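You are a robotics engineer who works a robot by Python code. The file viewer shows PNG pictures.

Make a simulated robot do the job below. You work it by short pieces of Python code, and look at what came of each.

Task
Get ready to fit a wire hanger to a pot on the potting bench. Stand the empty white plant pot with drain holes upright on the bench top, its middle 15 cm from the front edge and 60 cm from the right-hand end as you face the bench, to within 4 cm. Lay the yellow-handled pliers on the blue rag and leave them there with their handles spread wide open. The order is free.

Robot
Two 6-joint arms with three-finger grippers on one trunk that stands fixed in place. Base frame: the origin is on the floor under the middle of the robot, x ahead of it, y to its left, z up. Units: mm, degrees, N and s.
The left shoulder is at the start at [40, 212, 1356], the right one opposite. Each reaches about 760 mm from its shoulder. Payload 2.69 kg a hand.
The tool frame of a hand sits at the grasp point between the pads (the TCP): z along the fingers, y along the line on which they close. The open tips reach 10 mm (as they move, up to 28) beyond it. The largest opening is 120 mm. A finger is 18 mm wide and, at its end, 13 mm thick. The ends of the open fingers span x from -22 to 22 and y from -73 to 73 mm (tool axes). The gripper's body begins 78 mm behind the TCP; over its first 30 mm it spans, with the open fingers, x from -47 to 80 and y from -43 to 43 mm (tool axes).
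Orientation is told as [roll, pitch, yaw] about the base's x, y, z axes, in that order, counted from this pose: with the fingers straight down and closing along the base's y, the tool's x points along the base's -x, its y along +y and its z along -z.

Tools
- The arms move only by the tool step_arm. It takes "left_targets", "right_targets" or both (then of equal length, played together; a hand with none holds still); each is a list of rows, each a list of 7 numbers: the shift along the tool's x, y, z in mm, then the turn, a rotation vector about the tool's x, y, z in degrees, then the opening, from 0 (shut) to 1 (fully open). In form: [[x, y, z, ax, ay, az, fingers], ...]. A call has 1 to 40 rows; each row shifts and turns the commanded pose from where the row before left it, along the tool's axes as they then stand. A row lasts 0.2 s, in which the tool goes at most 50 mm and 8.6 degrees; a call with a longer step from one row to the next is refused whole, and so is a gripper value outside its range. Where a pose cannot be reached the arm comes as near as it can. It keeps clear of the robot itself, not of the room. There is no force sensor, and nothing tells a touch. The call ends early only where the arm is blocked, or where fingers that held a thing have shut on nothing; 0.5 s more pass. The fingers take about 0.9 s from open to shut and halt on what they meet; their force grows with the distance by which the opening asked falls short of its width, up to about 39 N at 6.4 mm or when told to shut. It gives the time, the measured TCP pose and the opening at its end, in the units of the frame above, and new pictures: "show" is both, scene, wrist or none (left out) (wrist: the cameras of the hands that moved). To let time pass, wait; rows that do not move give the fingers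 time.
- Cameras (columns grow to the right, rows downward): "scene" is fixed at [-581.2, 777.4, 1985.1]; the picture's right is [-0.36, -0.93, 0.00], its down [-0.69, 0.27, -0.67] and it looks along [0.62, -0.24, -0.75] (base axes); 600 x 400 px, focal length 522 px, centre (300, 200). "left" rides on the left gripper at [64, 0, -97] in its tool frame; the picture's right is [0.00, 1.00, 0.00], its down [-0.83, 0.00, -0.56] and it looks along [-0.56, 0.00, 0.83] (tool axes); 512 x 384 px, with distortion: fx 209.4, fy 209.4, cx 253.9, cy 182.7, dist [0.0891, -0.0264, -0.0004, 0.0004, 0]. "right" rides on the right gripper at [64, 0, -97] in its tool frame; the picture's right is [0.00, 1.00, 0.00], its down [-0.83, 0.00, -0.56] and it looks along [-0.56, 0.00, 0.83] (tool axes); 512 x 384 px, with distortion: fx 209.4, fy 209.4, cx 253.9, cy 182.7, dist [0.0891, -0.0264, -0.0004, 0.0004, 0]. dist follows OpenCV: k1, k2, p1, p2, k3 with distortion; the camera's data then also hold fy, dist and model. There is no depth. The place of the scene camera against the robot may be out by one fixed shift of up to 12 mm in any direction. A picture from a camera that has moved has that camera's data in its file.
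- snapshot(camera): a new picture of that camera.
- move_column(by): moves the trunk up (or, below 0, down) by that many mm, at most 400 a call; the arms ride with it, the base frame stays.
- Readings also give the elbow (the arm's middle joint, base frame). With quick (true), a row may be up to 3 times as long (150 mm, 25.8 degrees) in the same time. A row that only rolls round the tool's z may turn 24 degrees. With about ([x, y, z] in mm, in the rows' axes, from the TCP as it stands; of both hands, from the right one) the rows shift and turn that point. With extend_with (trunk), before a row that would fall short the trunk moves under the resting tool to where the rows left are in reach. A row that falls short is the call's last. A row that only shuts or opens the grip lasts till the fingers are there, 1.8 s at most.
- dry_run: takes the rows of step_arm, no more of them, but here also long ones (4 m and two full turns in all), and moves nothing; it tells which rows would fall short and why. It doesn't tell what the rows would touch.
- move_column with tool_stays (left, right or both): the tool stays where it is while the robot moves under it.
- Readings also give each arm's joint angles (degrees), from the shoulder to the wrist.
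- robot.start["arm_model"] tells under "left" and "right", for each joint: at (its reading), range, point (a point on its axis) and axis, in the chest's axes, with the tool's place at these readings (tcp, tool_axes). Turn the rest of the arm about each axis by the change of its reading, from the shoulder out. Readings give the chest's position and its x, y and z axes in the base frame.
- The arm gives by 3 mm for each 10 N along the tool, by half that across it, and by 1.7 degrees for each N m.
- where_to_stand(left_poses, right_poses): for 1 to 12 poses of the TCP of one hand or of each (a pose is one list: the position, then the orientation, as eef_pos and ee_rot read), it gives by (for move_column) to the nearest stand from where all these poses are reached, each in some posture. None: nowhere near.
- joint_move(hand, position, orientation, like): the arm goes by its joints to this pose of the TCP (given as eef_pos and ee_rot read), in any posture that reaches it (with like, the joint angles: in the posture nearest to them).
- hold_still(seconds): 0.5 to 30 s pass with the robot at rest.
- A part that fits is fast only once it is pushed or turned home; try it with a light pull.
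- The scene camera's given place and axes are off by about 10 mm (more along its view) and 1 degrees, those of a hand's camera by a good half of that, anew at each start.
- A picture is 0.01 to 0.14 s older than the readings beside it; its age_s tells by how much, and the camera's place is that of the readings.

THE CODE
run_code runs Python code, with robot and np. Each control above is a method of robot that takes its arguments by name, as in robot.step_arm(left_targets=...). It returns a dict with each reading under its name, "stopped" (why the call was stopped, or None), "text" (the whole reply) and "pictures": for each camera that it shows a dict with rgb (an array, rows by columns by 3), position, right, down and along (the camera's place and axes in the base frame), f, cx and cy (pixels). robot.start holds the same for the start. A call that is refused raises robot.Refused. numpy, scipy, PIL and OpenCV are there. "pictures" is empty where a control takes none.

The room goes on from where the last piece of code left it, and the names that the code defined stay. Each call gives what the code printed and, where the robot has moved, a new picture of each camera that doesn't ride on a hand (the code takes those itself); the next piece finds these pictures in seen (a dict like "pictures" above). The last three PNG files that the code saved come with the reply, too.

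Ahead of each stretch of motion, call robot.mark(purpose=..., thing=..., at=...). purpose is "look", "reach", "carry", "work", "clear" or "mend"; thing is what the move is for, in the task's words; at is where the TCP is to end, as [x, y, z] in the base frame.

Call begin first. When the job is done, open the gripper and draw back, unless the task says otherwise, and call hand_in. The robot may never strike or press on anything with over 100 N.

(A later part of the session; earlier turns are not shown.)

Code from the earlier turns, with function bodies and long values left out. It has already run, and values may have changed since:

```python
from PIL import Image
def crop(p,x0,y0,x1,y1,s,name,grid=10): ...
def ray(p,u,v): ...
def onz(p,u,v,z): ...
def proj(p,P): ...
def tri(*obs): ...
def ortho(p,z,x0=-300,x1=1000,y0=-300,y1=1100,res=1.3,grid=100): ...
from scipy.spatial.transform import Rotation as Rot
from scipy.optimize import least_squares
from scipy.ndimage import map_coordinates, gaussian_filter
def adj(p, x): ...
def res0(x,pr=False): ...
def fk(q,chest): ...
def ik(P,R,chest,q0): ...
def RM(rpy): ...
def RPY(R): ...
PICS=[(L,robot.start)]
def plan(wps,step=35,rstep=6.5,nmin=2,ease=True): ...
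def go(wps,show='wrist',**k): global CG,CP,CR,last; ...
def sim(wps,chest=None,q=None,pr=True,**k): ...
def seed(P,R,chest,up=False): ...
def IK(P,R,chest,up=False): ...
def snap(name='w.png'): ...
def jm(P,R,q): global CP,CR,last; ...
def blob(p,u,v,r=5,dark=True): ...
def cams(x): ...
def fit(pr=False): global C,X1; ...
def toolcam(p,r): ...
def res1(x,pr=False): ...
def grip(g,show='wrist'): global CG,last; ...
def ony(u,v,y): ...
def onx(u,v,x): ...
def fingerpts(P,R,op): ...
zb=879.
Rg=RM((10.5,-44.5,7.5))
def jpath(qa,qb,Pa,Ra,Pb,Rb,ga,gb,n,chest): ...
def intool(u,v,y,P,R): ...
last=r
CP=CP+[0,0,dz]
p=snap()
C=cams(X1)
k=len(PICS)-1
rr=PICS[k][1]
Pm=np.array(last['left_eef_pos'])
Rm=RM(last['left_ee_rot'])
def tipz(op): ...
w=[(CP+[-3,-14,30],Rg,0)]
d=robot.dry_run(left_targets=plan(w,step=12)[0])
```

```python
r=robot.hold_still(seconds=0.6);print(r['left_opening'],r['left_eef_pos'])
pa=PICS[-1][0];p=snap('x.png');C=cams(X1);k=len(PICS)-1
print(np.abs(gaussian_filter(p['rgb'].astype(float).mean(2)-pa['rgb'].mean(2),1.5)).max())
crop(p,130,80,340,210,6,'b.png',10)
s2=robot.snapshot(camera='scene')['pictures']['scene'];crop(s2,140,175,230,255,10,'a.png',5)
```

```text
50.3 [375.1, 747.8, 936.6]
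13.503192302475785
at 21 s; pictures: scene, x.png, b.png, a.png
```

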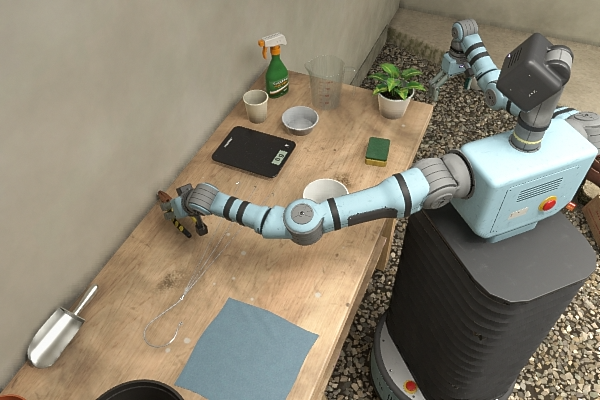

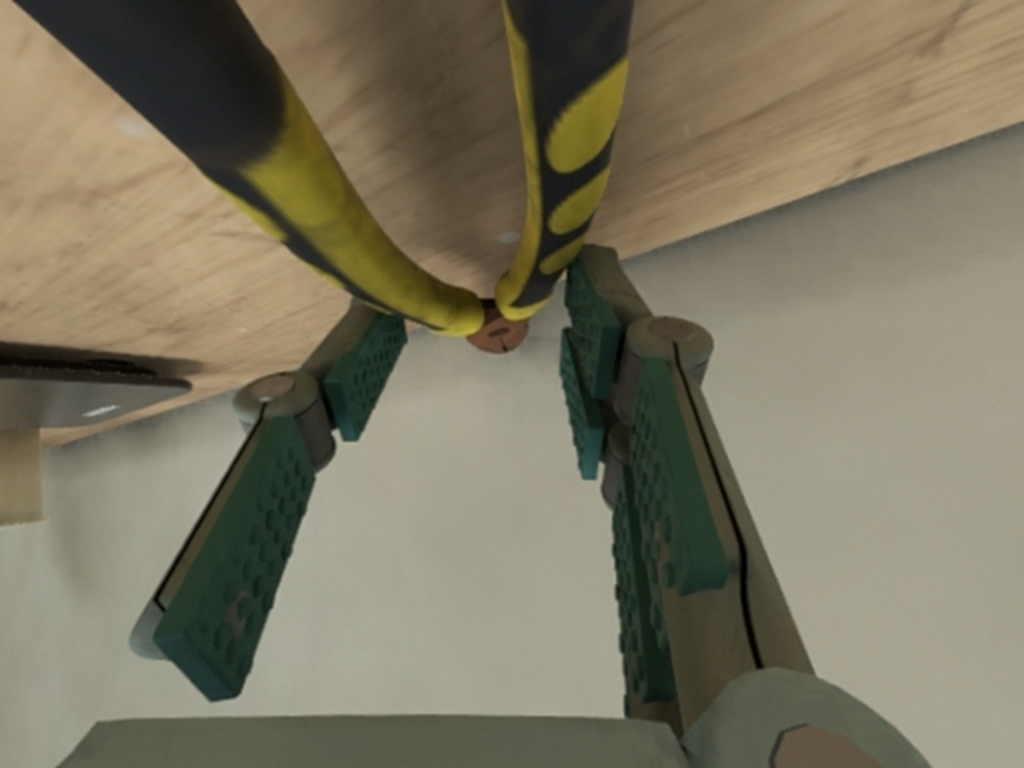

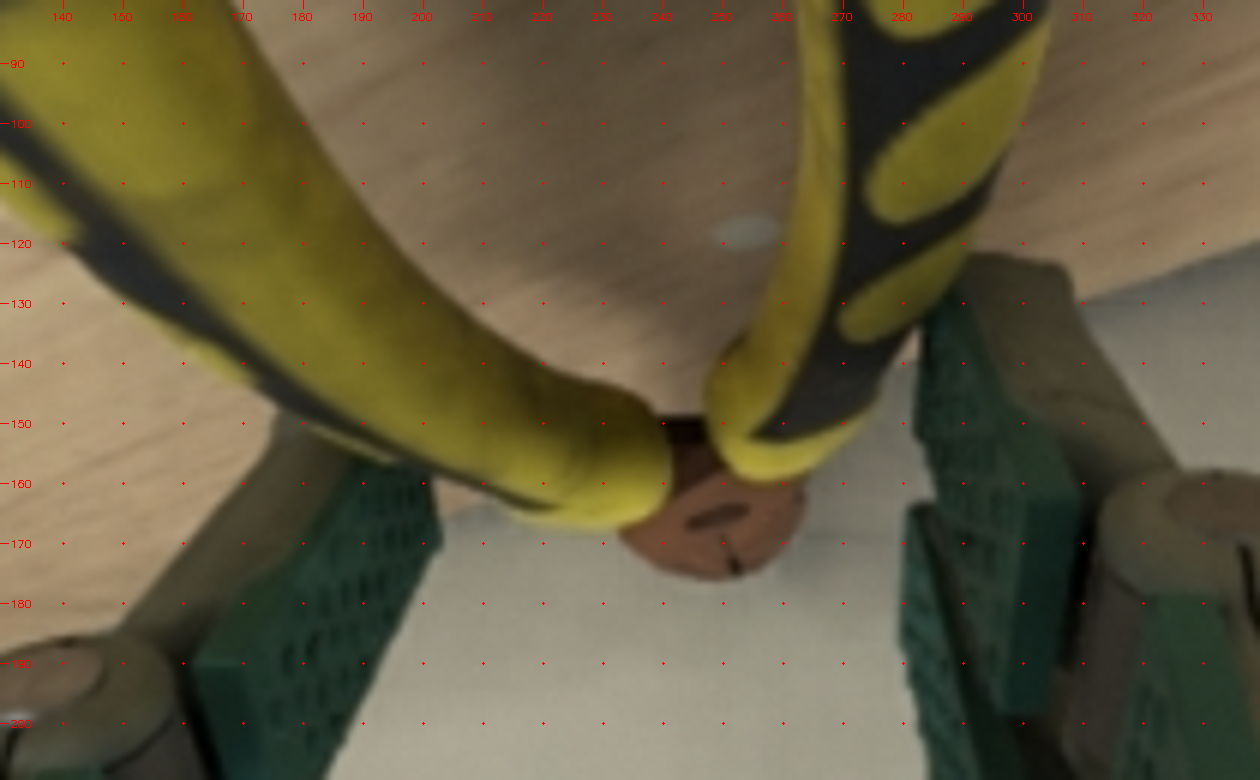

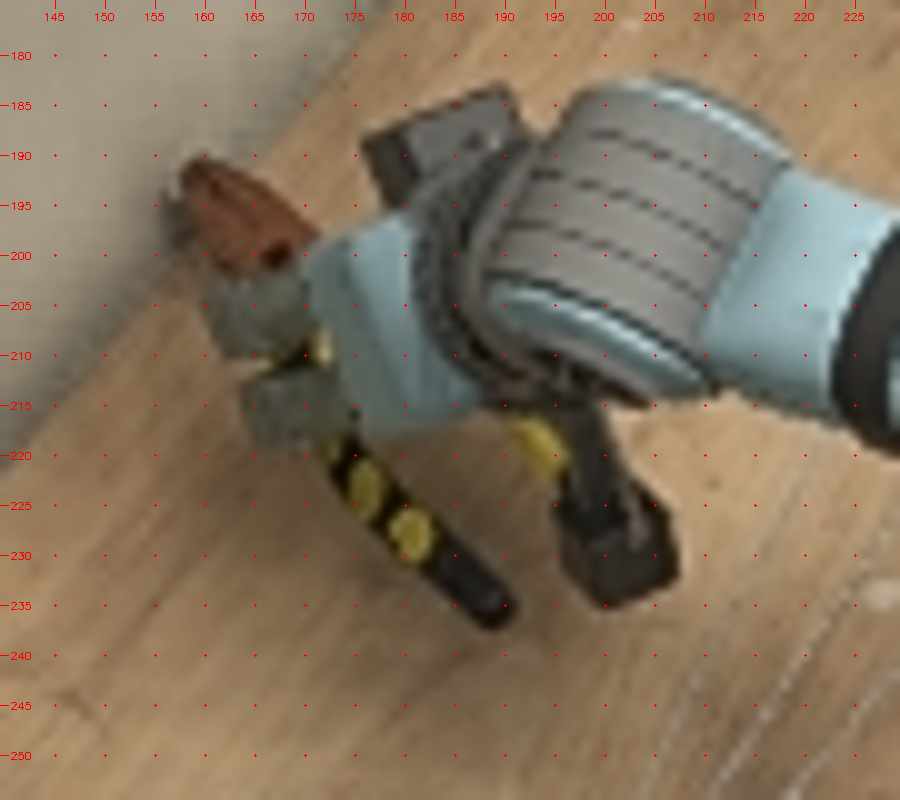

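```python
print(len(PICS))
kk=8  # view 45 mm above grasp
feats={'pivot':((231,129),(232.3,175.3),(249.3,165.6),(167.5,199.8)),'tip':((226.5,149),(229,186.3),(252.5,175.5),(158.8,190.5)),
 'o1':((307,20.7),(324,109),(281.5,86),None),'o2':((289.5,62),(298,134.5),(279,116.5),None),'o3':((272,89.3),(277.5,151.5),(273,136.3),None),
 'bf':((244.5,108.5),(248,162.3),(254,152),None),'bn':((213.5,110),(212.3,166.3),(223.5,163.7),None)}
M={}
for nme,(a,b,c,s) in feats.items():
    X,e=tri((C[8],*a),(C[9],*b));M[nme]=X;print(nme,X,e, tri((C[k],*c),(C['s'],*s)) if s else '')
M['h2']=np.array([294.8,783.5,887.7]);M['h1']=np.array([296.1,738.7,887.7])
c0=np.array([380,764.5,887.5])
def Tm(x,X): return Rot.from_euler('xyz',x[3:],degrees=True).apply(X-c0)+c0+x[:3]
def e(x):
    o=[]
    for nme,(a,b,c,s) in feats.items():
        o.append((proj(C[k],Tm(x,M[nme]))-c)/1.5)
        if s:o.append(proj(C['s'],Tm(x,M[nme]))-s)
    o.append(proj(C['s'],Tm(x,M['h2']))-(189.5,236))
    return np.concatenate(o)
f=least_squares(e,np.array([0,-10,30,0,0,15.]));xp=f.x;print(xp,f.fun)
for nme in M: X=Tm(xp,M[nme]);print(nme,X,round(X[:2]@[.711,.703],1))
Pm=np.array(r['left_eef_pos']);Rm=RM(r['left_ee_rot'])
Ri=Rot.from_euler('xyz',xp[3:],degrees=True)
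for nme,v in fingerpts(Pm,Rm,50.3).items(): print(nme,v,Ri.inv().apply(v-c0-xp[:3])+c0)
```

```text
13
pivot [440.5 767.2 891.3] [0.1, 0.1] (array([432.8, 765.9, 911.7]), [1.3, 1.3])
tip [490.  769.9 891.1] [0.8, 0.8] (array([479.7, 780.6, 909.1]), [0.9, 0.9])
o1 [335.5 786.4 893.5] [0.9, 0.9] 
o2 [359.7 788.4 892.4] [0.2, 0.2] 
o3 [382.2 785.9 892.7] [0.0, 0.0] 
bf [408.8 773.6 890.3] [0.3, 0.3] 
bn [409.2 749.6 891.8] [0.6, 0.6] 
[ -2.2 -18.3  22.4  -8.9   2.1  16.7] [-0.7  0.4 -0.8  0.1  0.9  0.1 -1.3  0.2 -0.   0.5  0.9 -0.8  0.1 -0.4
 -0.4 -0.1 -1.7  0.2 -0.5 -0.7]
pivot [434.9 766.7 911. ] 848.2
tip [481.5 783.4 908.6] 893.1
o1 [328.8 755.  914.1] 764.6
o2 [351.4 763.7 911.8] 786.7
o3 [373.6 767.8 911.7] 805.4
bf [402.7 763.5 910.2] 823.0
bn [410.  741.1 915.4] 812.5
h2 [290.7 739.7 910.3] 726.7
h1 [304.9 697.7 917.2] 707.3
s_pad [392.1 729.9 908.9] [389.1 745.1 883.8]
s_back [395.4 717.4 907.2] [388.8 732.6 880.1]
d_pad [370.  776.8 906.4] [381.5 796.2 889. ]
d2_pad [388.4 779.3 924.6] [399.2 790.4 907.2]
d_far [397.8 793.4 938.9] [411.7 798.8 923.4]
body [278.2 677.9 929.8] [264.3 725.7 897.2]
at 21 s; pictures: none, as the robot has not moved
```

```python
last=r
def Rl(y,roll=10.5,pitch=-44.5): return RM((roll,pitch,y))
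w1=[((364,724,937),Rl(22),0),((345,703,937),Rl(42),0)]
w2=[((300,690,937),Rl(70),0),((262,682,937),Rl(95),0)]
rows=sim(w1+w2,step=15,rstep=5)
print(robot.dry_run(left_targets=rows)['text'])
chh=np.array(last['chest position'])
for dz in (0,70,140,215,228):print(dz,*IK(np.array(w2[-1][0]),w2[-1][1],chh+[0,0,dz]))
for P,y in [((180,682,937),102),((100,684,937),110),((20,686,937),117),((-62,690,937),123),((-62,690,912),123),((-62,690,937),135),((-62,690,912),135)]: print(P,y,*IK(np.array(P),Rl(y),chh+[0,0,222]))
```

```text
1 [373.  743.2 937.6] [ -3.4  85.4   0.   50.2 105.2 -41.3 -34. ] 0.0 elb [  65.5  504.1 1115.8] wr [ 230.1  677.8 1092.1]
2 [371.2 738.4 937.4] [-13.7  90.    0.   53.  111.7 -35.6 -29. ] 4.7 elb [  66.2  505.  1134.3] wr [ 235.3  671.  1093.1]
3 [368.9 733.1 937.2] [-12.8  90.    0.   55.5 103.9 -36.  -19.2] 10.8 elb [  66.3  505.  1134.8] wr [ 242.8  663.3 1094.6]
4 [366.2 727.7 937. ] [-11.8  90.    0.   58.6  94.4 -37.1  -7.5] 16.5 elb [  66.4  505.  1135.2] wr [ 251.8  653.2 1096.4]
5 [363.  722.5 937. ] [-10.9  90.    0.   62.4  84.  -39.3   5.6] 21.2 elb [  66.5  505.  1135.6] wr [ 261.7  640.3 1098. ]
6 [359.5 717.2 937. ] [-10.3  90.    0.   66.8  73.8 -42.7  19.1] 24.5 elb [  66.5  505.  1135.9] wr [ 271.7  624.7 1098.7]
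7 [355.5 712.1 937. ] [-10.   90.    0.   71.4  64.7 -47.   31.7] 26.2 elb [  66.5  505.  1136.1] wr [ 280.7  607.6 1098.2]
8 [351.  707.3 937. ] [-10.1  90.    0.   75.7  57.6 -51.8  42.7] 26.2 elb [  66.5  505.  1136. ] wr [ 287.7  590.9 1096.8]
9 [345.7 703.4 937. ] [-10.3  90.    0.   79.4  52.5 -56.6  51.9] 24.8 elb [  66.5  505.  1136. ] wr [ 292.5  576.4 1095. ]
10 [339.4 700.4 937. ] [-10.5  90.    0.   82.3  49.  -61.3  59.4] 22.8 elb [  66.5  505.  1135.8] wr [ 295.6  564.5 1093.4]
11 [331.8 697.7 937. ] [-10.7  90.    0.   84.7  46.6 -65.9  65.8] 20.6 elb [  66.5  505.  1135.7] wr [ 297.7  554.8 1092.1]
12 [323.5 695.4 937. ] [-10.9  90.    0.   86.6  45.1 -70.2  71.2] 18.4 elb [  66.5  505.  1135.7] wr [ 299.   547.  1091.2]
13 [314.9 693.4 937. ] [-11.   90.    0.   88.   44.2 -74.2  76. ] 15.8 elb [  66.4  505.  1135.6] wr [ 299.9  541.  1090.5]
14 [306.6 691.5 937. ] [-11.   90.    0.   89.1  43.8 -77.8  80.3] 13.0 elb [  66.4  505.  1135.6] wr [ 300.5  536.6 1090.2]
15 [299.  689.8 937. ] [-11.   90.    0.   89.8  43.8 -81.   84.1] 9.7 elb [  66.4  505.  1135.6] wr [ 300.9  533.4 1090.2]
16 [292.1 688.1 937. ] [-10.9  90.    0.   90.4  44.1 -83.9  87.5] 6.3 elb [  66.5  505.  1135.6] wr [ 301.2  531.3 1090.5]
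17 [285.6 686.7 937. ] [-10.8  90.    0.   90.6  44.5 -86.4  90.5] 3.0 elb [  66.5  505.  1135.7] wr [ 301.4  530.1 1090.9]
18 [279.6 685.4 937. ] [-12.6  91.7   0.   90.7  46.6 -87.3  94.6] 0.0 elb [  68.1  504.9 1143.1] wr [ 301.7  529.8 1091.5]
19 [274.2 684.3 937. ] [-21.4  99.1   0.   89.6  54.5 -82.8 102.4] 0.0 elb [  82.   501.3 1174.1] wr [ 306.   530.3 1091.5]
20 [269.4 683.3 937. ] [-25.2 102.4   0.   88.5  58.5 -81.5 106.2] 0.0 elb [  91.1  498.2 1186.1] wr [ 309.7  531.4 1091.5]
21 [265.3 682.6 937. ] [-27.8 104.6   0.   87.4  61.6 -80.9 108.8] 0.0 elb [  98.3  495.5 1193.5] wr [ 312.8  532.8 1091.5]
22 [262. 682. 937.] [-29.6 106.2   0.   86.5  64.1 -80.6 110.6] 0.0 elb [ 103.7  493.4 1198.2] wr [ 315.3  534.2 1091.5]
left hand would fall short: row 2, 3, 4, 5, 6, 7, 8, 9, 10, 11, 12, 13, 14, 15, 16, 17 (row 2: the arm can't take that pose from this posture; short by 5.0 mm and 2.0 degrees; another posture of the arm reaches the last pose; with extend_with the robot looks for a place from which the rows are in reach)
0 [   9.3   73.8    0.    86.5   27.5 -107.5   85. ] 0.0 427 [  79.9  493.4 1064.7] [ 315.3  534.2 1091.5]
70 [   6.9   64.8    0.    81.4   18.9 -100.8   85.7] 0.0 441 [  81.7  477.2 1090.3] [ 315.3  534.2 1091.5]
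140 [  8.3  54.8   0.   71.7   8.8 -91.9  84.7] 0.0 465 [  91.   451.5 1117.7] [ 315.3  534.2 1091.5]
215 [ 13.9  44.9   0.   53.9  -2.1 -77.7  84.5] 0.0 500 [ 116.   419.  1161.1] [ 315.3  534.2 1091.5]
228 [ 15.6  43.3   0.   49.4  -4.1 -74.5  84.8] 0.0 507 [ 123.3  413.1 1171. ] [ 315.3  534.2 1091.5]
(180, 682, 937) 102 [ -5.2  52.7   0.   66.3  11.3 -81.6  97.9] 0.0 477 [  50.9  445.1 1183.5] [ 251.   541.8 1091.5]
(100, 684, 937) 110 [-23.9  61.4   0.   72.6  25.7 -79.4 113.1] 0.0 462 [   7.8  469.2 1223.2] [ 189.8  555.  1091.5]
(20, 686, 937) 117 [-44.6  69.6   0.   75.2  39.4 -69.5 127.6] 0.0 456 [ -12.9  486.6 1270.6] [ 124.8  568.9 1091.5]
(-62, 690, 937) 123 [-62.8  73.5   0.   73.2  48.8 -55.7 136.5] 0.0 461 [ -22.2  493.  1300.3] [  54.5  584.5 1091.5]
(-62, 690, 912) 123 [-49.6  64.1   0.   66.4  40.4 -60.2 127.9] 0.0 476 [ -40.1  475.7 1259. ] [  54.5  584.5 1066.5]
(-62, 690, 937) 135 [-49.   69.1   0.   62.8  54.1 -65.5 128.1] 0.0 484 [ -21.3  485.8 1273.4] [  73.9  611.  1091.5]
(-62, 690, 912) 135 [-37.3  61.7   0.   54.9  44.7 -67.5 121.9] 0.0 498 [ -22.9  470.  1235.6] [  73.9  611.  1066.5]
at 21 s; pictures: scene
```

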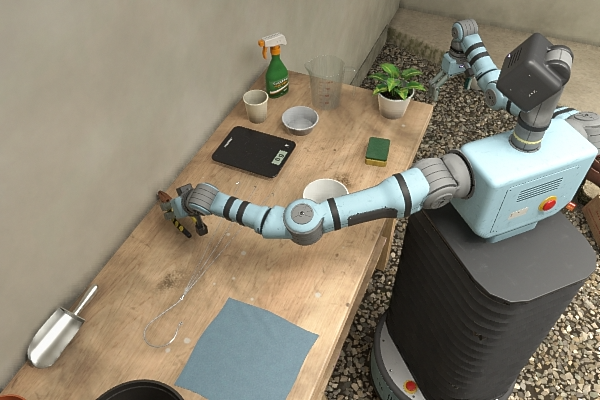

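```python
r=robot.move_column(by=80,tool_stays='left');last=r;print(r['text'])
w1=[((364,724,937),Rl(20),0),((345,703,937),Rl(40),0)]
rows=sim(w1,step=12,rstep=4)
d=robot.dry_run(left_targets=rows);print(d['text'])
if r['left_opening']>45 and 'short' not in d['text'] and np.linalg.norm(CP-r['left_eef_pos'])<6: go(w1,step=12,rstep=4)
else: snap()
```

```text
t: 23.0
left_eef_pos: [375.2, 747.1, 935.6]
left_ee_rot: [10.4, -44.4, 7.6]
left_opening: 50.3
left_joint angles: [21.5, 68.2, 0.0, 31.5, 89.8, -46.8, -54.0]
left_elbow: [104.6, 484.6, 1128.9]
right_eef_pos: [554.0, -211.8, 1001.4]
right_ee_rot: [0.0, 0.0, -0.1]
right_opening: 120.0
right_joint angles: [69.7, 0.1, 0.0, 45.3, 0.0, -115.0, 0.0]
right_elbow: [327.8, -211.2, 1146.7]
trunk travel left (down, up): [-348.0, 149.0]
chest position: [0.6, 0.6, 1221.1]
chest axes: [[1.0, 0.0, -0.0004], [0.0, 1.0, -0.0008], [0.0004, 0.0008, 1.0]]
1 [373.  743.3 937.6] [ 11.9  70.5   0.   39.5  92.4 -42.6 -45.3] 0.0 elb [  87.8  488.7 1131.1] wr [ 229.6  678.9 1092.1]
2 [371.  738.1 937.4] [  2.3  73.3   0.   47.4  93.  -37.2 -34.4] 0.0 elb [  71.4  493.1 1138. ] wr [ 230.5  667.5 1091.9]
3 [368.4 732.2 937.2] [ -7.3  76.7   0.   54.6  91.2 -31.3 -21.2] 0.0 elb [  59.3  497.7 1150.9] wr [ 231.9  654.3 1091.7]
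4 [365.5 726.5 937. ] [-17.   81.    0.   60.9  86.5 -25.5  -4.9] 0.0 elb [  53.5  502.  1169.4] wr [ 233.9  640.6 1091.5]
5 [362.3 721.4 937. ] [-32.1  89.2   0.   66.2  80.5 -16.8  18. ] 0.0 elb [  61.6  505.5 1203. ] wr [ 236.4  627.4 1091.5]
6 [358.9 716.6 937. ] [-32.8  90.    0.   69.2  65.9 -19.2  36.4] 3.7 elb [  63.6  505.5 1206.3] wr [ 243.   616.4 1090.6]
7 [355.6 712.3 937. ] [-32.2  90.    0.   72.2  55.5 -23.6  49.3] 6.2 elb [  63.8  505.5 1206.6] wr [ 249.1  605.1 1090. ]
8 [352.3 708.7 937. ] [-31.7  90.    0.   74.9  48.9 -28.2  58.3] 7.2 elb [  63.9  505.5 1206.8] wr [ 254.2  594.5 1089.6]
9 [349.4 706.  937. ] [-31.2  90.    0.   77.1  45.  -32.2  64.4] 7.4 elb [  64.   505.5 1206.9] wr [ 257.9  585.7 1089.4]
10 [346.9 704.1 937. ] [-30.9  90.    0.   78.8  42.7 -35.3  68.6] 6.9 elb [  64.1  505.5 1207.1] wr [ 260.6  579.1 1089.4]
11 [345. 703. 937.] [-30.7  90.    0.   79.9  41.4 -37.6  71.2] 6.3 elb [  64.2  505.5 1207.2] wr [ 262.2  574.7 1089.6]
left hand would fall short: row 6, 7, 8, 9 (row 6: the arm can't take that pose from this posture; short by 5.0 mm and 3.0 degrees; the last pose is in reach with the trunk moved by 50.0 mm; with extend_with the robot looks for a place from which the rows are in reach)
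at 23 s; pictures: scene, w.png
```

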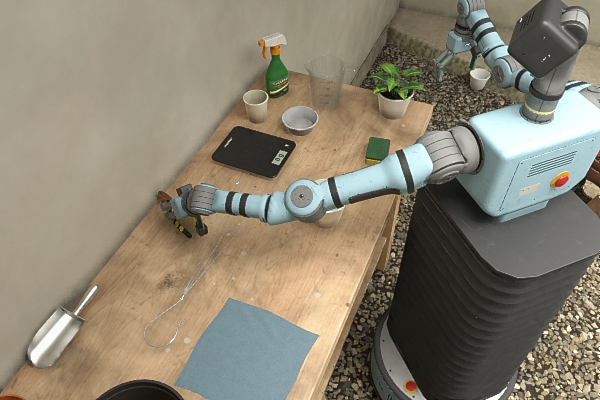

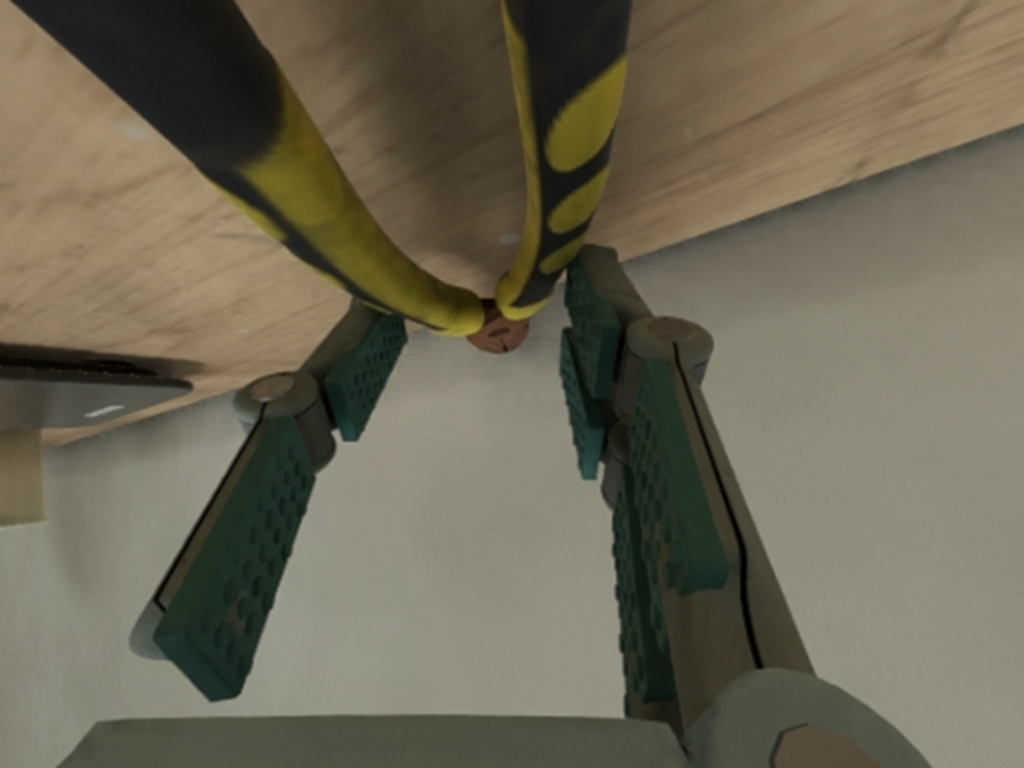

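```python
def byw(x,y,yaw,z=937):
    R=Rl(yaw);v=220.4*R[:,2];return (np.array([x+v[0],y+v[1],z]),R,0)
w1=[byw(243,650,11),byw(268,600,22),byw(286,556,42)]
rows=sim(w1,step=12,rstep=4)
d=robot.dry_run(left_targets=rows);print(d['text'])
if 'short' not in d['text']: go(w1,step=12,rstep=4)
```

```text
1 [376.5 741.3 937.6] [ 14.6  69.7   0.   37.9  91.7 -44.  -47.9] 0.0 elb [  92.9  487.3 1129.7] wr [ 231.8  679.9 1092.1]
2 [379.  733.8 937.3] [  8.2  71.2   0.   44.3  92.  -40.7 -40.6] 0.0 elb [  81.2  489.9 1131.7] wr [ 235.3  670.2 1091.8]
3 [382.  725.3 937.1] [  2.5  72.8   0.   50.2  90.9 -37.4 -32.6] 0.0 elb [  71.8  492.5 1135.9] wr [ 239.4  659.  1091.6]
4 [385.2 716.4 937. ] [ -2.6  74.5   0.   55.9  87.  -34.2 -22.3] 0.0 elb [  64.4  494.9 1141.7] wr [ 244.7  645.9 1091.5]
5 [389.3 706.2 937. ] [ -7.   76.    0.   62.8  76.3 -32.1  -4.4] 0.0 elb [  59.3  496.9 1147.7] wr [ 253.7  626.8 1091.5]
6 [392.9 697.3 937. ] [ -8.3  76.3   0.   68.1  64.2 -33.5  11.8] 0.0 elb [  57.8  497.2 1148.7] wr [ 263.   608.8 1091.5]
7 [393.7 693.3 937. ] [ -7.6  75.7   0.   71.3  55.2 -36.8  22.9] 0.0 elb [  58.2  496.4 1145.6] wr [ 270.2  596.1 1091.5]
8 [392.4 691.2 937. ] [ -6.8  74.9   0.   73.7  48.5 -40.6  31.1] 0.0 elb [  58.8  495.4 1142. ] wr [ 275.9  585.8 1091.5]
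9 [389.7 689.6 937. ] [ -6.2  74.2   0.   75.7  43.4 -44.3  37.7] 0.0 elb [  59.3  494.4 1138.8] wr [ 280.3  576.8 1091.5]
10 [385.8 688.5 937. ] [ -5.9  73.7   0.   77.5  39.7 -47.7  43.2] 0.0 elb [  59.5  493.8 1136.6] wr [ 283.3  569.4 1091.5]
11 [381.1 687.9 937. ] [ -5.9  73.5   0.   79.   37.1 -50.6  47.7] 0.0 elb [  59.3  493.5 1135.7] wr [ 285.1  563.4 1091.5]
12 [376.3 687.6 937. ] [ -6.3  73.6   0.   80.2  35.3 -52.8  51.4] 0.0 elb [  58.8  493.6 1136. ] wr [ 285.9  559.  1091.5]
13 [372.  687.5 937. ] [ -6.8  73.8   0.   81.   34.3 -54.4  54.2] 0.0 elb [  58.1  493.9 1136.9] wr [ 286.   555.9 1091.5]
every row is in reach
stopped None cmd [372.  687.5 937. ] [ 10.5 -44.5  42. ] meas [372.5, 686.7, 936.9] [10.3, -44.2, 42.1] 50.3 [-7.1, 74.3, 0.0, 81.2, 35.0, -54.3, 54.3] [0.2, 0.3, 1220.0]
at 26 s; pictures: scene, w.png
```

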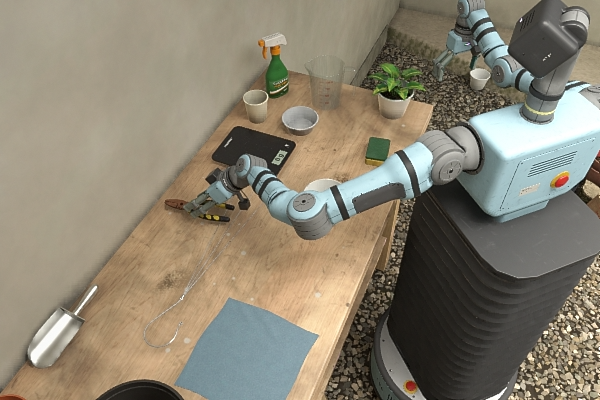

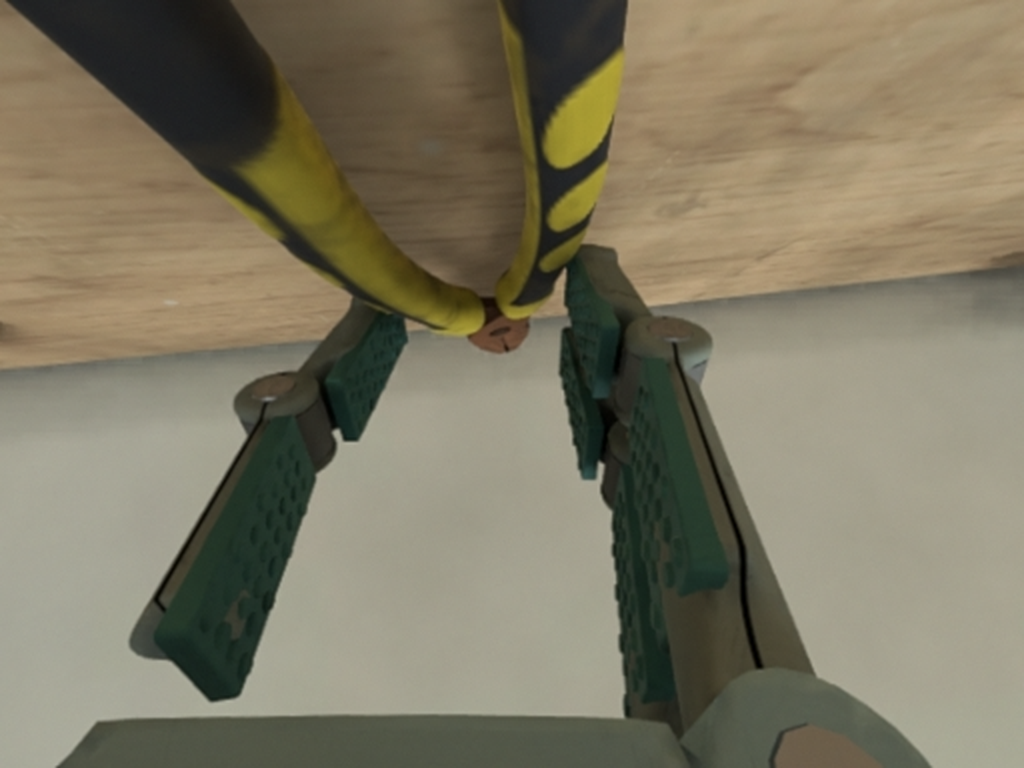

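```python
rc=np.array([-77.5,699.5])
def feas(P,R,cz):
    s,D,m=seed(P,R,np.array([0,0.5,cz]));return D<531 and m<0.99 and s[0]>-63 and s[5]>-113
def window(P,R):
    ok=[cz for cz in range(1200,1460,2) if feas(P,R,cz)];return (ok[0],ok[-1]) if ok else None
for al in (134,145,155,165,180):
    a=np.array([np.cos(np.radians(al)),np.sin(np.radians(al))]);piv=rc+35*a
    Pt=np.r_[piv-62*a,915];Ps=np.r_[piv-110*a,883]
    print(al,'place',window(Pt,Rl(al-12)),'spread',[(th,ro,window(Ps-26*RM((ro,-th,al))[:,2],RM((ro,-th,al)))) for th,ro in((0,0),(6,0),(12,0),(6,-3))])
```

```text
134 place (1346, 1458) spread [(0, 0, (1382, 1428)), (6, 0, (1394, 1456)), (12, 0, (1398, 1458)), (6, -3, (1400, 1458))]
145 place (1326, 1430) spread [(0, 0, (1370, 1414)), (6, 0, (1380, 1438)), (12, 0, (1382, 1454)), (6, -3, (1388, 1450))]
155 place (1304, 1394) spread [(0, 0, (1358, 1396)), (6, 0, (1364, 1416)), (12, 0, (1364, 1430)), (6, -3, (1376, 1432))]
165 place (1280, 1348) spread [(0, 0, (1344, 1376)), (6, 0, (1346, 1390)), (12, 0, (1344, 1398)), (6, -3, (1360, 1410))]
180 place (1222, 1250) spread [(0, 0, (1316, 1336)), (6, 0, (1312, 1338)), (12, 0, (1302, 1334)), (6, -3, (1330, 1364))]
at 26 s; pictures: none, as the robot has not moved
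```

```python
for al,off,lat in [(166,50,0),(170,50,0),(174,50,0),(178,50,0),(170,45,0),(174,50,8),(178,50,12)]:
    a=np.array([np.cos(np.radians(al)),np.sin(np.radians(al))]);piv=rc+off*a+[0,-lat]
    Pt=np.r_[piv-62*a,915];Ps=np.r_[piv-120*a,883]
    print(al,off,lat,'place',Pt,window(Pt,Rl(al-12)),'spread',[(th,ro,window(Ps-26*RM((ro,-th,al))[:,2],RM((ro,-th,al)))) for th,ro in((0,0),(6,0),(10,0),(6,2))])
```

```text
166 50 0 place [-65.9 696.6 915. ] (1278, 1340) spread [(0, 0, (1340, 1370)), (6, 0, (1344, 1384)), (10, 0, (1342, 1390)), (6, 2, (1334, 1368))]
170 50 0 place [-65.7 697.4 915. ] (1266, 1320) spread [(0, 0, (1334, 1360)), (6, 0, (1336, 1372)), (10, 0, (1334, 1376)), (6, 2, (1324, 1354))]
174 50 0 place [-65.6 698.2 915. ] (1252, 1296) spread [(0, 0, (1328, 1350)), (6, 0, (1326, 1358)), (10, 0, (1324, 1362)), (6, 2, (1314, 1340))]
178 50 0 place [-65.5 699.1 915. ] (1238, 1268) spread [(0, 0, (1320, 1340)), (6, 0, (1318, 1344)), (10, 0, (1312, 1344)), (6, 2, (1304, 1324))]
170 45 0 place [-60.8 696.5 915. ] (1266, 1320) spread [(0, 0, (1336, 1364)), (6, 0, (1336, 1374)), (10, 0, (1334, 1378)), (6, 2, (1324, 1358))]
174 50 8 place [-65.6 690.2 915. ] (1262, 1312) spread [(0, 0, (1338, 1368)), (6, 0, (1338, 1374)), (10, 0, (1334, 1376)), (6, 2, (1326, 1358))]
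178 50 12 place [-65.5 687.1 915. ] (1252, 1296) spread [(0, 0, (1338, 1366)), (6, 0, (1334, 1370)), (10, 0, (1328, 1370)), (6, 2, (1322, 1352))]
at 26 s; pictures: none, as the robot has not moved
```

```python
w2=[byw(272,548,75,948),byw(222,580,106,950),byw(160,640,135,945),(np.array([-64.,697,934]),Rl(158),0)]
robot.mark(purpose='carry',thing='yellow-handled pliers',at=[-64,697,918])
r=robot.move_column(by=96,tool_stays='left');last=r;print(r['left_eef_pos'],r['left_ee_rot'],r['left_opening'],r['chest position'],r['stopped'])
rows=sim(w2,step=22,rstep=5.5)
d=robot.dry_run(left_targets=rows);print(d['text'])
if r['left_opening']>45 and 'short' not in d['text'] and np.linalg.norm(CP-r['left_eef_pos'])<6: go(w2,step=22,rstep=5.5)
```

```text
[373.3, 687.9, 934.9] [10.2, -44.3, 42.0] 50.3 [1.2, 0.6, 1317.6] None
1 [365.8 689.1 938.1] [  2.3  55.5   0.   66.3  19.2 -47.7  47.2] 0.0 elb [  75.2  454.  1153. ] wr [ 285.4  554.  1092.7]
2 [358.1 690.9 939.4] [  1.5  55.9   0.   67.5  17.8 -50.   51. ] 0.0 elb [  72.9  455.1 1154.1] wr [ 284.7  551.9 1094. ]
3 [349.1 692.9 940.9] [  0.7  56.3   0.   68.7  16.6 -52.6  55. ] 0.0 elb [  70.5  456.3 1155.4] wr [ 283.7  549.9 1095.4]
4 [338.6 695.  942.4] [ -0.2  56.8   0.   69.9  15.5 -55.6  59.2] 0.0 elb [  68.   457.7 1157.1] wr [ 282.5  548.2 1096.9]
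5 [326.7 697.3 943.9] [ -1.2  57.3   0.   70.9  14.8 -58.7  63.4] 0.0 elb [  65.5  459.2 1159. ] wr [ 281.   546.9 1098.5]
6 [313.4 699.6 945.4] [ -2.1  58.    0.   71.9  14.4 -61.9  67.6] 0.0 elb [  62.9  460.9 1161.3] wr [ 279.2  546.2 1099.9]
7 [298.7 701.8 946.6] [ -3.2  58.6   0.   72.7  14.4 -65.2  71.8] 0.0 elb [  60.2  462.8 1163.9] wr [ 276.9  546.1 1101.2]
8 [282.7 703.9 947.6] [ -4.2  59.4   0.   73.2  14.8 -68.5  76. ] 0.0 elb [  57.6  464.7 1166.9] wr [ 274.1  547.  1102.1]
9 [265.4 705.9 948.2] [ -5.6  60.3   0.   73.6  15.6 -71.5  80.3] 0.0 elb [  54.5  467.1 1170.5] wr [ 270.2  548.8 1102.7]
10 [246.2 707.8 948.7] [ -7.6  61.6   0.   74.   17.2 -74.1  84.8] 0.0 elb [  50.1  470.3 1176. ] wr [ 264.4  551.7 1103.2]
11 [225.2 709.6 949.1] [-10.1  63.2   0.   74.3  19.5 -76.3  89.6] 0.0 elb [  45.1  474.2 1183. ] wr [ 257.   555.7 1103.7]
12 [203.1 711.3 949.5] [-13.1  65.1   0.   74.4  22.5 -78.   94.6] 0.0 elb [  40.1  478.4 1191.5] wr [ 248.4  560.8 1104. ]
13 [180.4 712.8 949.8] [-16.3  67.2   0.   74.2  26.1 -79.1  99.5] 0.0 elb [  35.6  482.6 1200.9] wr [ 239.   567.  1104.3]
14 [157.7 714.1 950. ] [-19.7  69.2   0.   73.6  30.1 -79.8 104.1] 0.0 elb [  32.   486.4 1210.4] wr [ 229.2  574.2 1104.5]
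15 [135.7 715.2 950. ] [-22.7  70.9   0.   72.5  34.2 -80.  108.2] 0.0 elb [  29.5  489.5 1218.8] wr [ 219.6  582.3 1104.5]
16 [114.1 716.3 949.6] [-25.3  72.3   0.   70.7  38.2 -80.1 111.6] 0.0 elb [  28.   491.7 1225.3] wr [ 210.   591.7 1104.1]
17 [ 92.7 717.2 948.9] [-27.5  73.3   0.   68.4  42.  -79.9 114.3] 0.0 elb [  26.6  493.1 1230.1] wr [ 199.6  602.  1103.4]
18 [ 71.9 718.1 947.9] [-29.2  73.8   0.   65.6  45.6 -79.7 116.1] 0.0 elb [  25.4  493.9 1232.9] wr [ 188.6  612.8 1102.4]
19 [ 51.8 718.7 946.8] [-30.2  73.9   0.   62.4  48.6 -79.5 117.2] 0.0 elb [  24.1  494.1 1233.6] wr [ 177.2  623.9 1101.3]
20 [ 32.8 719.  945.6] [-30.4  73.6   0.   58.8  51.  -79.5 117.5] 0.0 elb [  22.8  493.6 1232.2] wr [ 165.6  635.  1100.1]
21 [ 14.8 718.7 944.3] [-30.   72.9   0.   54.9  52.8 -79.7 117.3] 0.0 elb [  21.9  492.6 1229.3] wr [ 153.9  645.5 1098.8]
22 [ -1.9 716.5 942.7] [-29.7  72.2   0.   51.5  54.5 -80.  117.4] 0.0 elb [  20.7  491.6 1226.4] wr [ 142.3  654.  1097.2]
23 [-17.4 712.9 940.9] [-29.6  71.6   0.   48.5  56.2 -80.3 117.6] 0.0 elb [  19.3  490.6 1223.8] wr [ 130.8  660.7 1095.4]
24 [-31.4 708.8 939. ] [-29.6  71.    0.   45.7  57.7 -80.5 117.8] 0.0 elb [  17.9  489.6 1221.2] wr [ 119.8  666.1 1093.5]
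25 [-44.  704.5 937.2] [-29.5  70.4   0.   43.2  59.  -80.8 117.9] 0.0 elb [  16.7  488.6 1218.5] wr [ 109.5  670.6 1091.7]
26 [-54.8 700.5 935.5] [-29.1  69.8   0.   40.7  59.9 -81.  117.8] 0.0 elb [  15.8  487.5 1215.8] wr [ 100.1  674.3 1090. ]
27 [-64. 697. 934.] [-28.6  69.2   0.   38.4  60.5 -81.2 117.5] 0.0 elb [  15.4  486.4 1212.9] wr [  91.9  677.4 1088.5]
every row is in reach
stopped stopped in row 8 (left hand): the held thing left the tool; the commanded pose is now the measured one cmd [-64. 697. 934.] [ 10.5 -44.5 158. ] meas [292.8, 700.9, 945.7] [10.1, -44.4, 69.0] 0.0 [-3.5, 58.9, 0.0, 72.7, 14.8, -66.0, 73.2] [0.7, 0.2, 1317.5]
t: 30.0
left_eef_pos: [292.8, 700.9, 945.7]
left_ee_rot: [10.1, -44.4, 69.0]
left_opening: 0.0
left_joint angles: [-3.5, 58.9, 0.0, 72.7, 14.8, -66.0, 73.2]
left_elbow: [60.1, 463.0, 1165.1]
right_eef_pos: [552.6, -211.3, 1098.6]
right_ee_rot: [0.0, 0.1, -0.1]
right_opening: 120.0
right_joint angles: [69.9, 0.0, 0.0, 45.2, 0.0, -115.2, 0.0]
right_elbow: [327.3, -214.4, 1239.8]
left joints allow a turn about the tool's z of: [240.0, -100.0]
trunk travel left (down, up): [-444.0, 54.0]
chest position: [0.7, 0.2, 1317.5]
chest axes: [[1.0, 0.0, -0.0002], [0.0, 1.0, -0.0004], [0.0002, 0.0004, 1.0]]
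stopped in row 8 (left hand): the held thing left the tool; the commanded pose is now the measured one
at 30 s; pictures: scene, w.png
```

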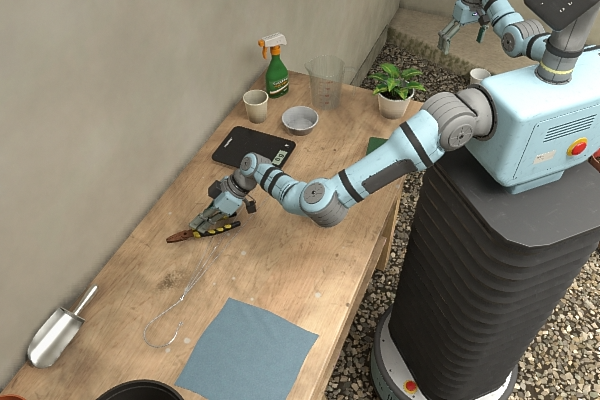

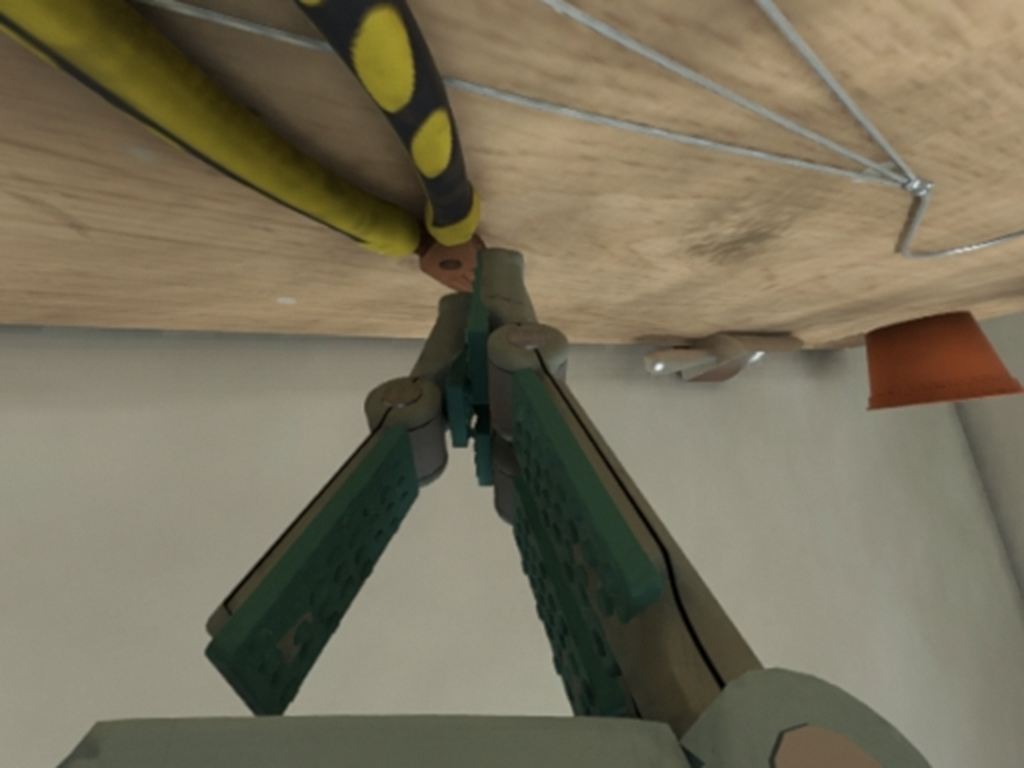

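```python
CP=np.array(last['left_eef_pos']);CR=RM(last['left_ee_rot']);CG=0
p=snap('x.png');C=cams(X1);k=len(PICS)-1;print(k)
s2=robot.snapshot(camera='scene')['pictures']['scene'];crop(s2,135,190,275,310,8,'a.png',5)
S2=dict(C['s'],rgb=s2['rgb'])
Image.fromarray(np.hstack([ortho(c,zb+8,100,460,560,900,0.7,40) for c in (C['s'],S2,C[k])])).save('b.png')
```

```text
16
at 30 s; pictures: x.png, a.png, b.png
```

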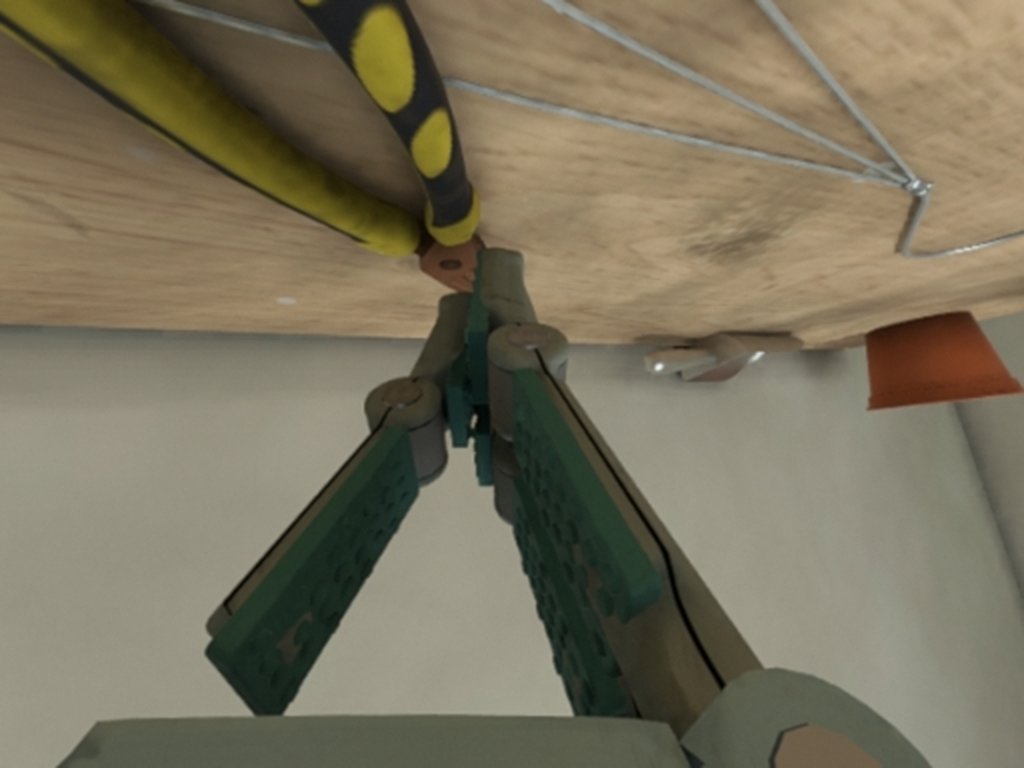

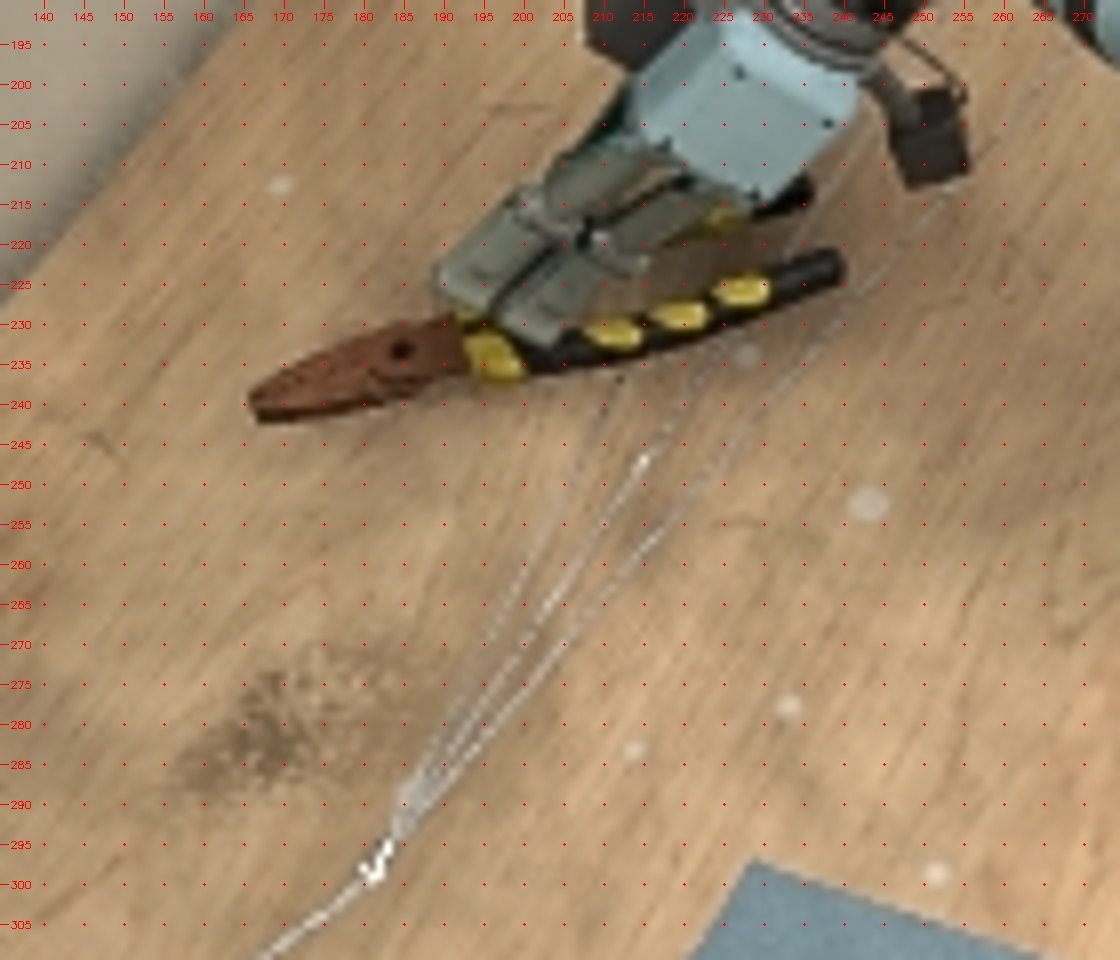

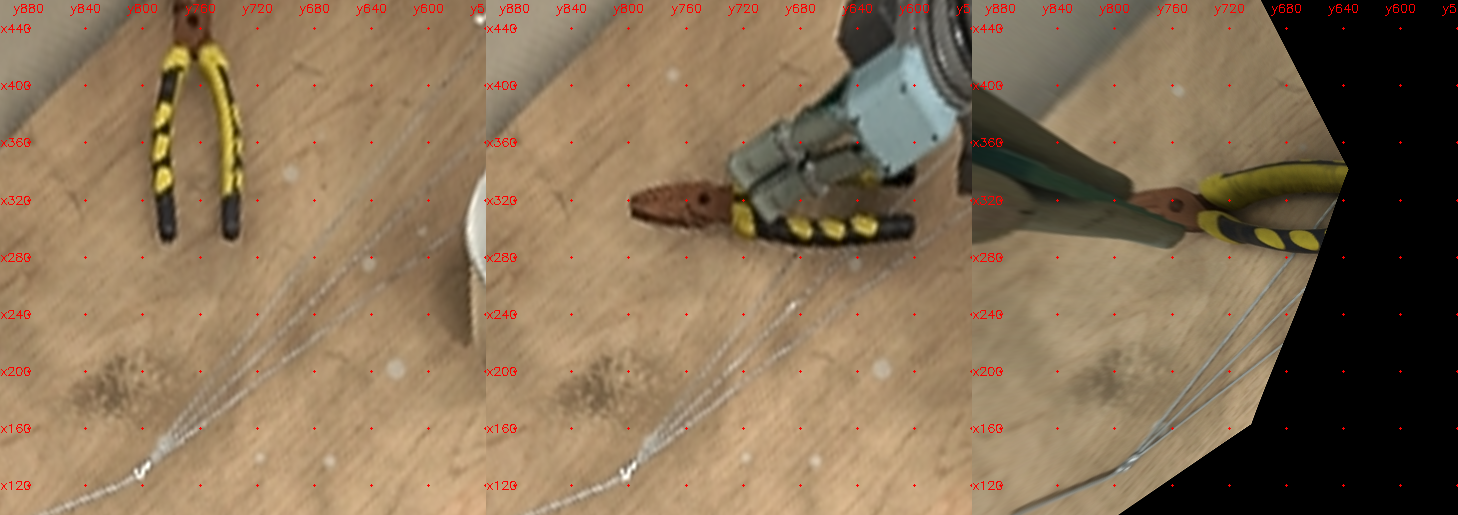

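```python
def fitpose(obs,x0):
    def e(x): return np.concatenate([(proj(c,Tm(x,M[n]))-uv)/sg for n,c,uv,sg in obs])
    f=least_squares(e,np.array(x0,float));print(f.x,np.abs(f.fun).max());return f.x
obs=[('pivot',C[k],(225.5,132),1.5),('o3',C[k],(215.5,88.5),1.5),('o2',C[k],(197,56),1.5),('o1',C[k],(157,2.5),3),('pivot',S2,(184.7,233.2),1),('tip',S2,(166,239.7),1),('h2',S2,(239.5,222.7),1),('h1',S2,(236,213.5),1)]
xq=fitpose(obs,[-60,-75,3,0,0,88])
for nme in ('pivot','tip','h1','h2','bf','bn'): print(nme,Tm(xq,M[nme]))
Rg2=RM((2,-13,80));mid=np.array([316.,713]);z0=881-min(v[2] for v in fingerpts(np.zeros(3),Rg2,48).values())
Pg2=np.r_[mid-(Rg2@[0,0,22])[:2],z0];print(Pg2,fingerpts(Pg2,Rg2,48))
ch2=np.array(last['chest position'])+[0,0,-80]
qa=IK(CP,CR,ch2);print(qa)
w=[(Pg2+[0,0,38],Rg2,0.58)]
rows=sim(w,chest=ch2,q=qa[0])
```

```text
[-65.  -76.3   1.1   7.5   1.5  88.3] 1.5082505782478204
pivot [314.6 748.8 891.1]
tip [313.5 798.4 889.9]
h1 [338.  603.5 887.6]
h2 [293.6 603.7 893.5]
bf [307.2 717.3 891.8]
bn [331.2 716.9 890.1]
[315.9 708.  910.3] {'s_pad': array([338.1, 701.3, 882.3]), 's_back': array([351. , 699.1, 881.9]), 'd_pad': array([288.6, 696.7, 881. ]), 'd2_pad': array([293. , 721.7, 886.8]), 'd_far': array([283.3, 741.1, 891.3]), 'body': array([344.4, 606.4, 966.8])}
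(array([-16.8,  79.2,   0. ,  85.6,  32.6, -69.8,  85. ]), 0.0, 430, array([  51.1,  500. , 1177.2]), array([ 274.5,  545.3, 1100.7]))
1 [295.1 701.6 946. ] [-13.1  78.3   0.   83.   36.2 -70.4  80.2] 0.0 elb [  54.   499.  1173.4] wr [ 279.   554.6 1109.4]
2 [298.4 702.6 946.3] [ -6.4  76.1   0.   78.5  39.9 -72.6  72.6] 0.0 elb [  60.1  496.5 1164.4] wr [ 285.3  568.9 1121.1]
3 [302.3 703.8 946.8] [  2.8  72.7   0.   72.1  42.2 -76.4  63.5] 0.0 elb [  72.4  492.  1152.2] wr [ 292.5  587.1 1133.5]
4 [306.4 705.1 947.2] [ 13.7  69.    0.   63.8  42.  -80.9  54.2] 0.0 elb [  92.3  485.7 1142.1] wr [ 299.7  607.3 1144.7]
5 [310.3 706.3 947.7] [ 25.5  65.4   0.   53.6  38.9 -84.7  45.4] 0.0 elb [ 118.   478.5 1139.4] wr [ 306.2  627.6 1153.5]
6 [313.6 707.3 948.1] [ 37.7  62.3   0.   41.9  33.3 -86.4  37.5] 0.0 elb [ 145.6  471.6 1146.7] wr [ 311.5  645.3 1159.5]
7 [315.9 708.  948.3] [ 49.6  60.    0.   29.4  25.9 -85.1  31. ] 0.0 elb [ 170.1  465.9 1163.7] wr [ 314.9  657.8 1162.9]
at 30 s; pictures: none, as the robot has not moved
```

```python
robot.mark(purpose='mend',thing='yellow-handled pliers',at=Pg2.tolist())
r=robot.move_column(by=-80,tool_stays='left');last=r;print(r['left_eef_pos'],r['left_ee_rot'],r['left_joint angles'],r['chest position'],r['stopped'])
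d=robot.dry_run(left_targets=plan(w)[0]);print(d['text'])
if 'short' not in d['text']: go(w)
```

```text
[292.8, 700.9, 946.2] [10.2, -44.4, 68.9] [-15.7, 78.5, 0.0, 85.0, 32.3, -70.1, 83.7] [0.1, 0.1, 1238.6] None
every row is in reach
stopped None cmd [315.9 708.  948.3] [  2. -13.  80.] meas [315.0, 708.6, 948.2] [1.8, -13.0, 79.9] 69.0 [50.1, 59.9, 0.0, 28.8, 25.7, -84.7, 30.7] [0.1, 0.1, 1238.6]
at 34 s; pictures: scene, w.png
```

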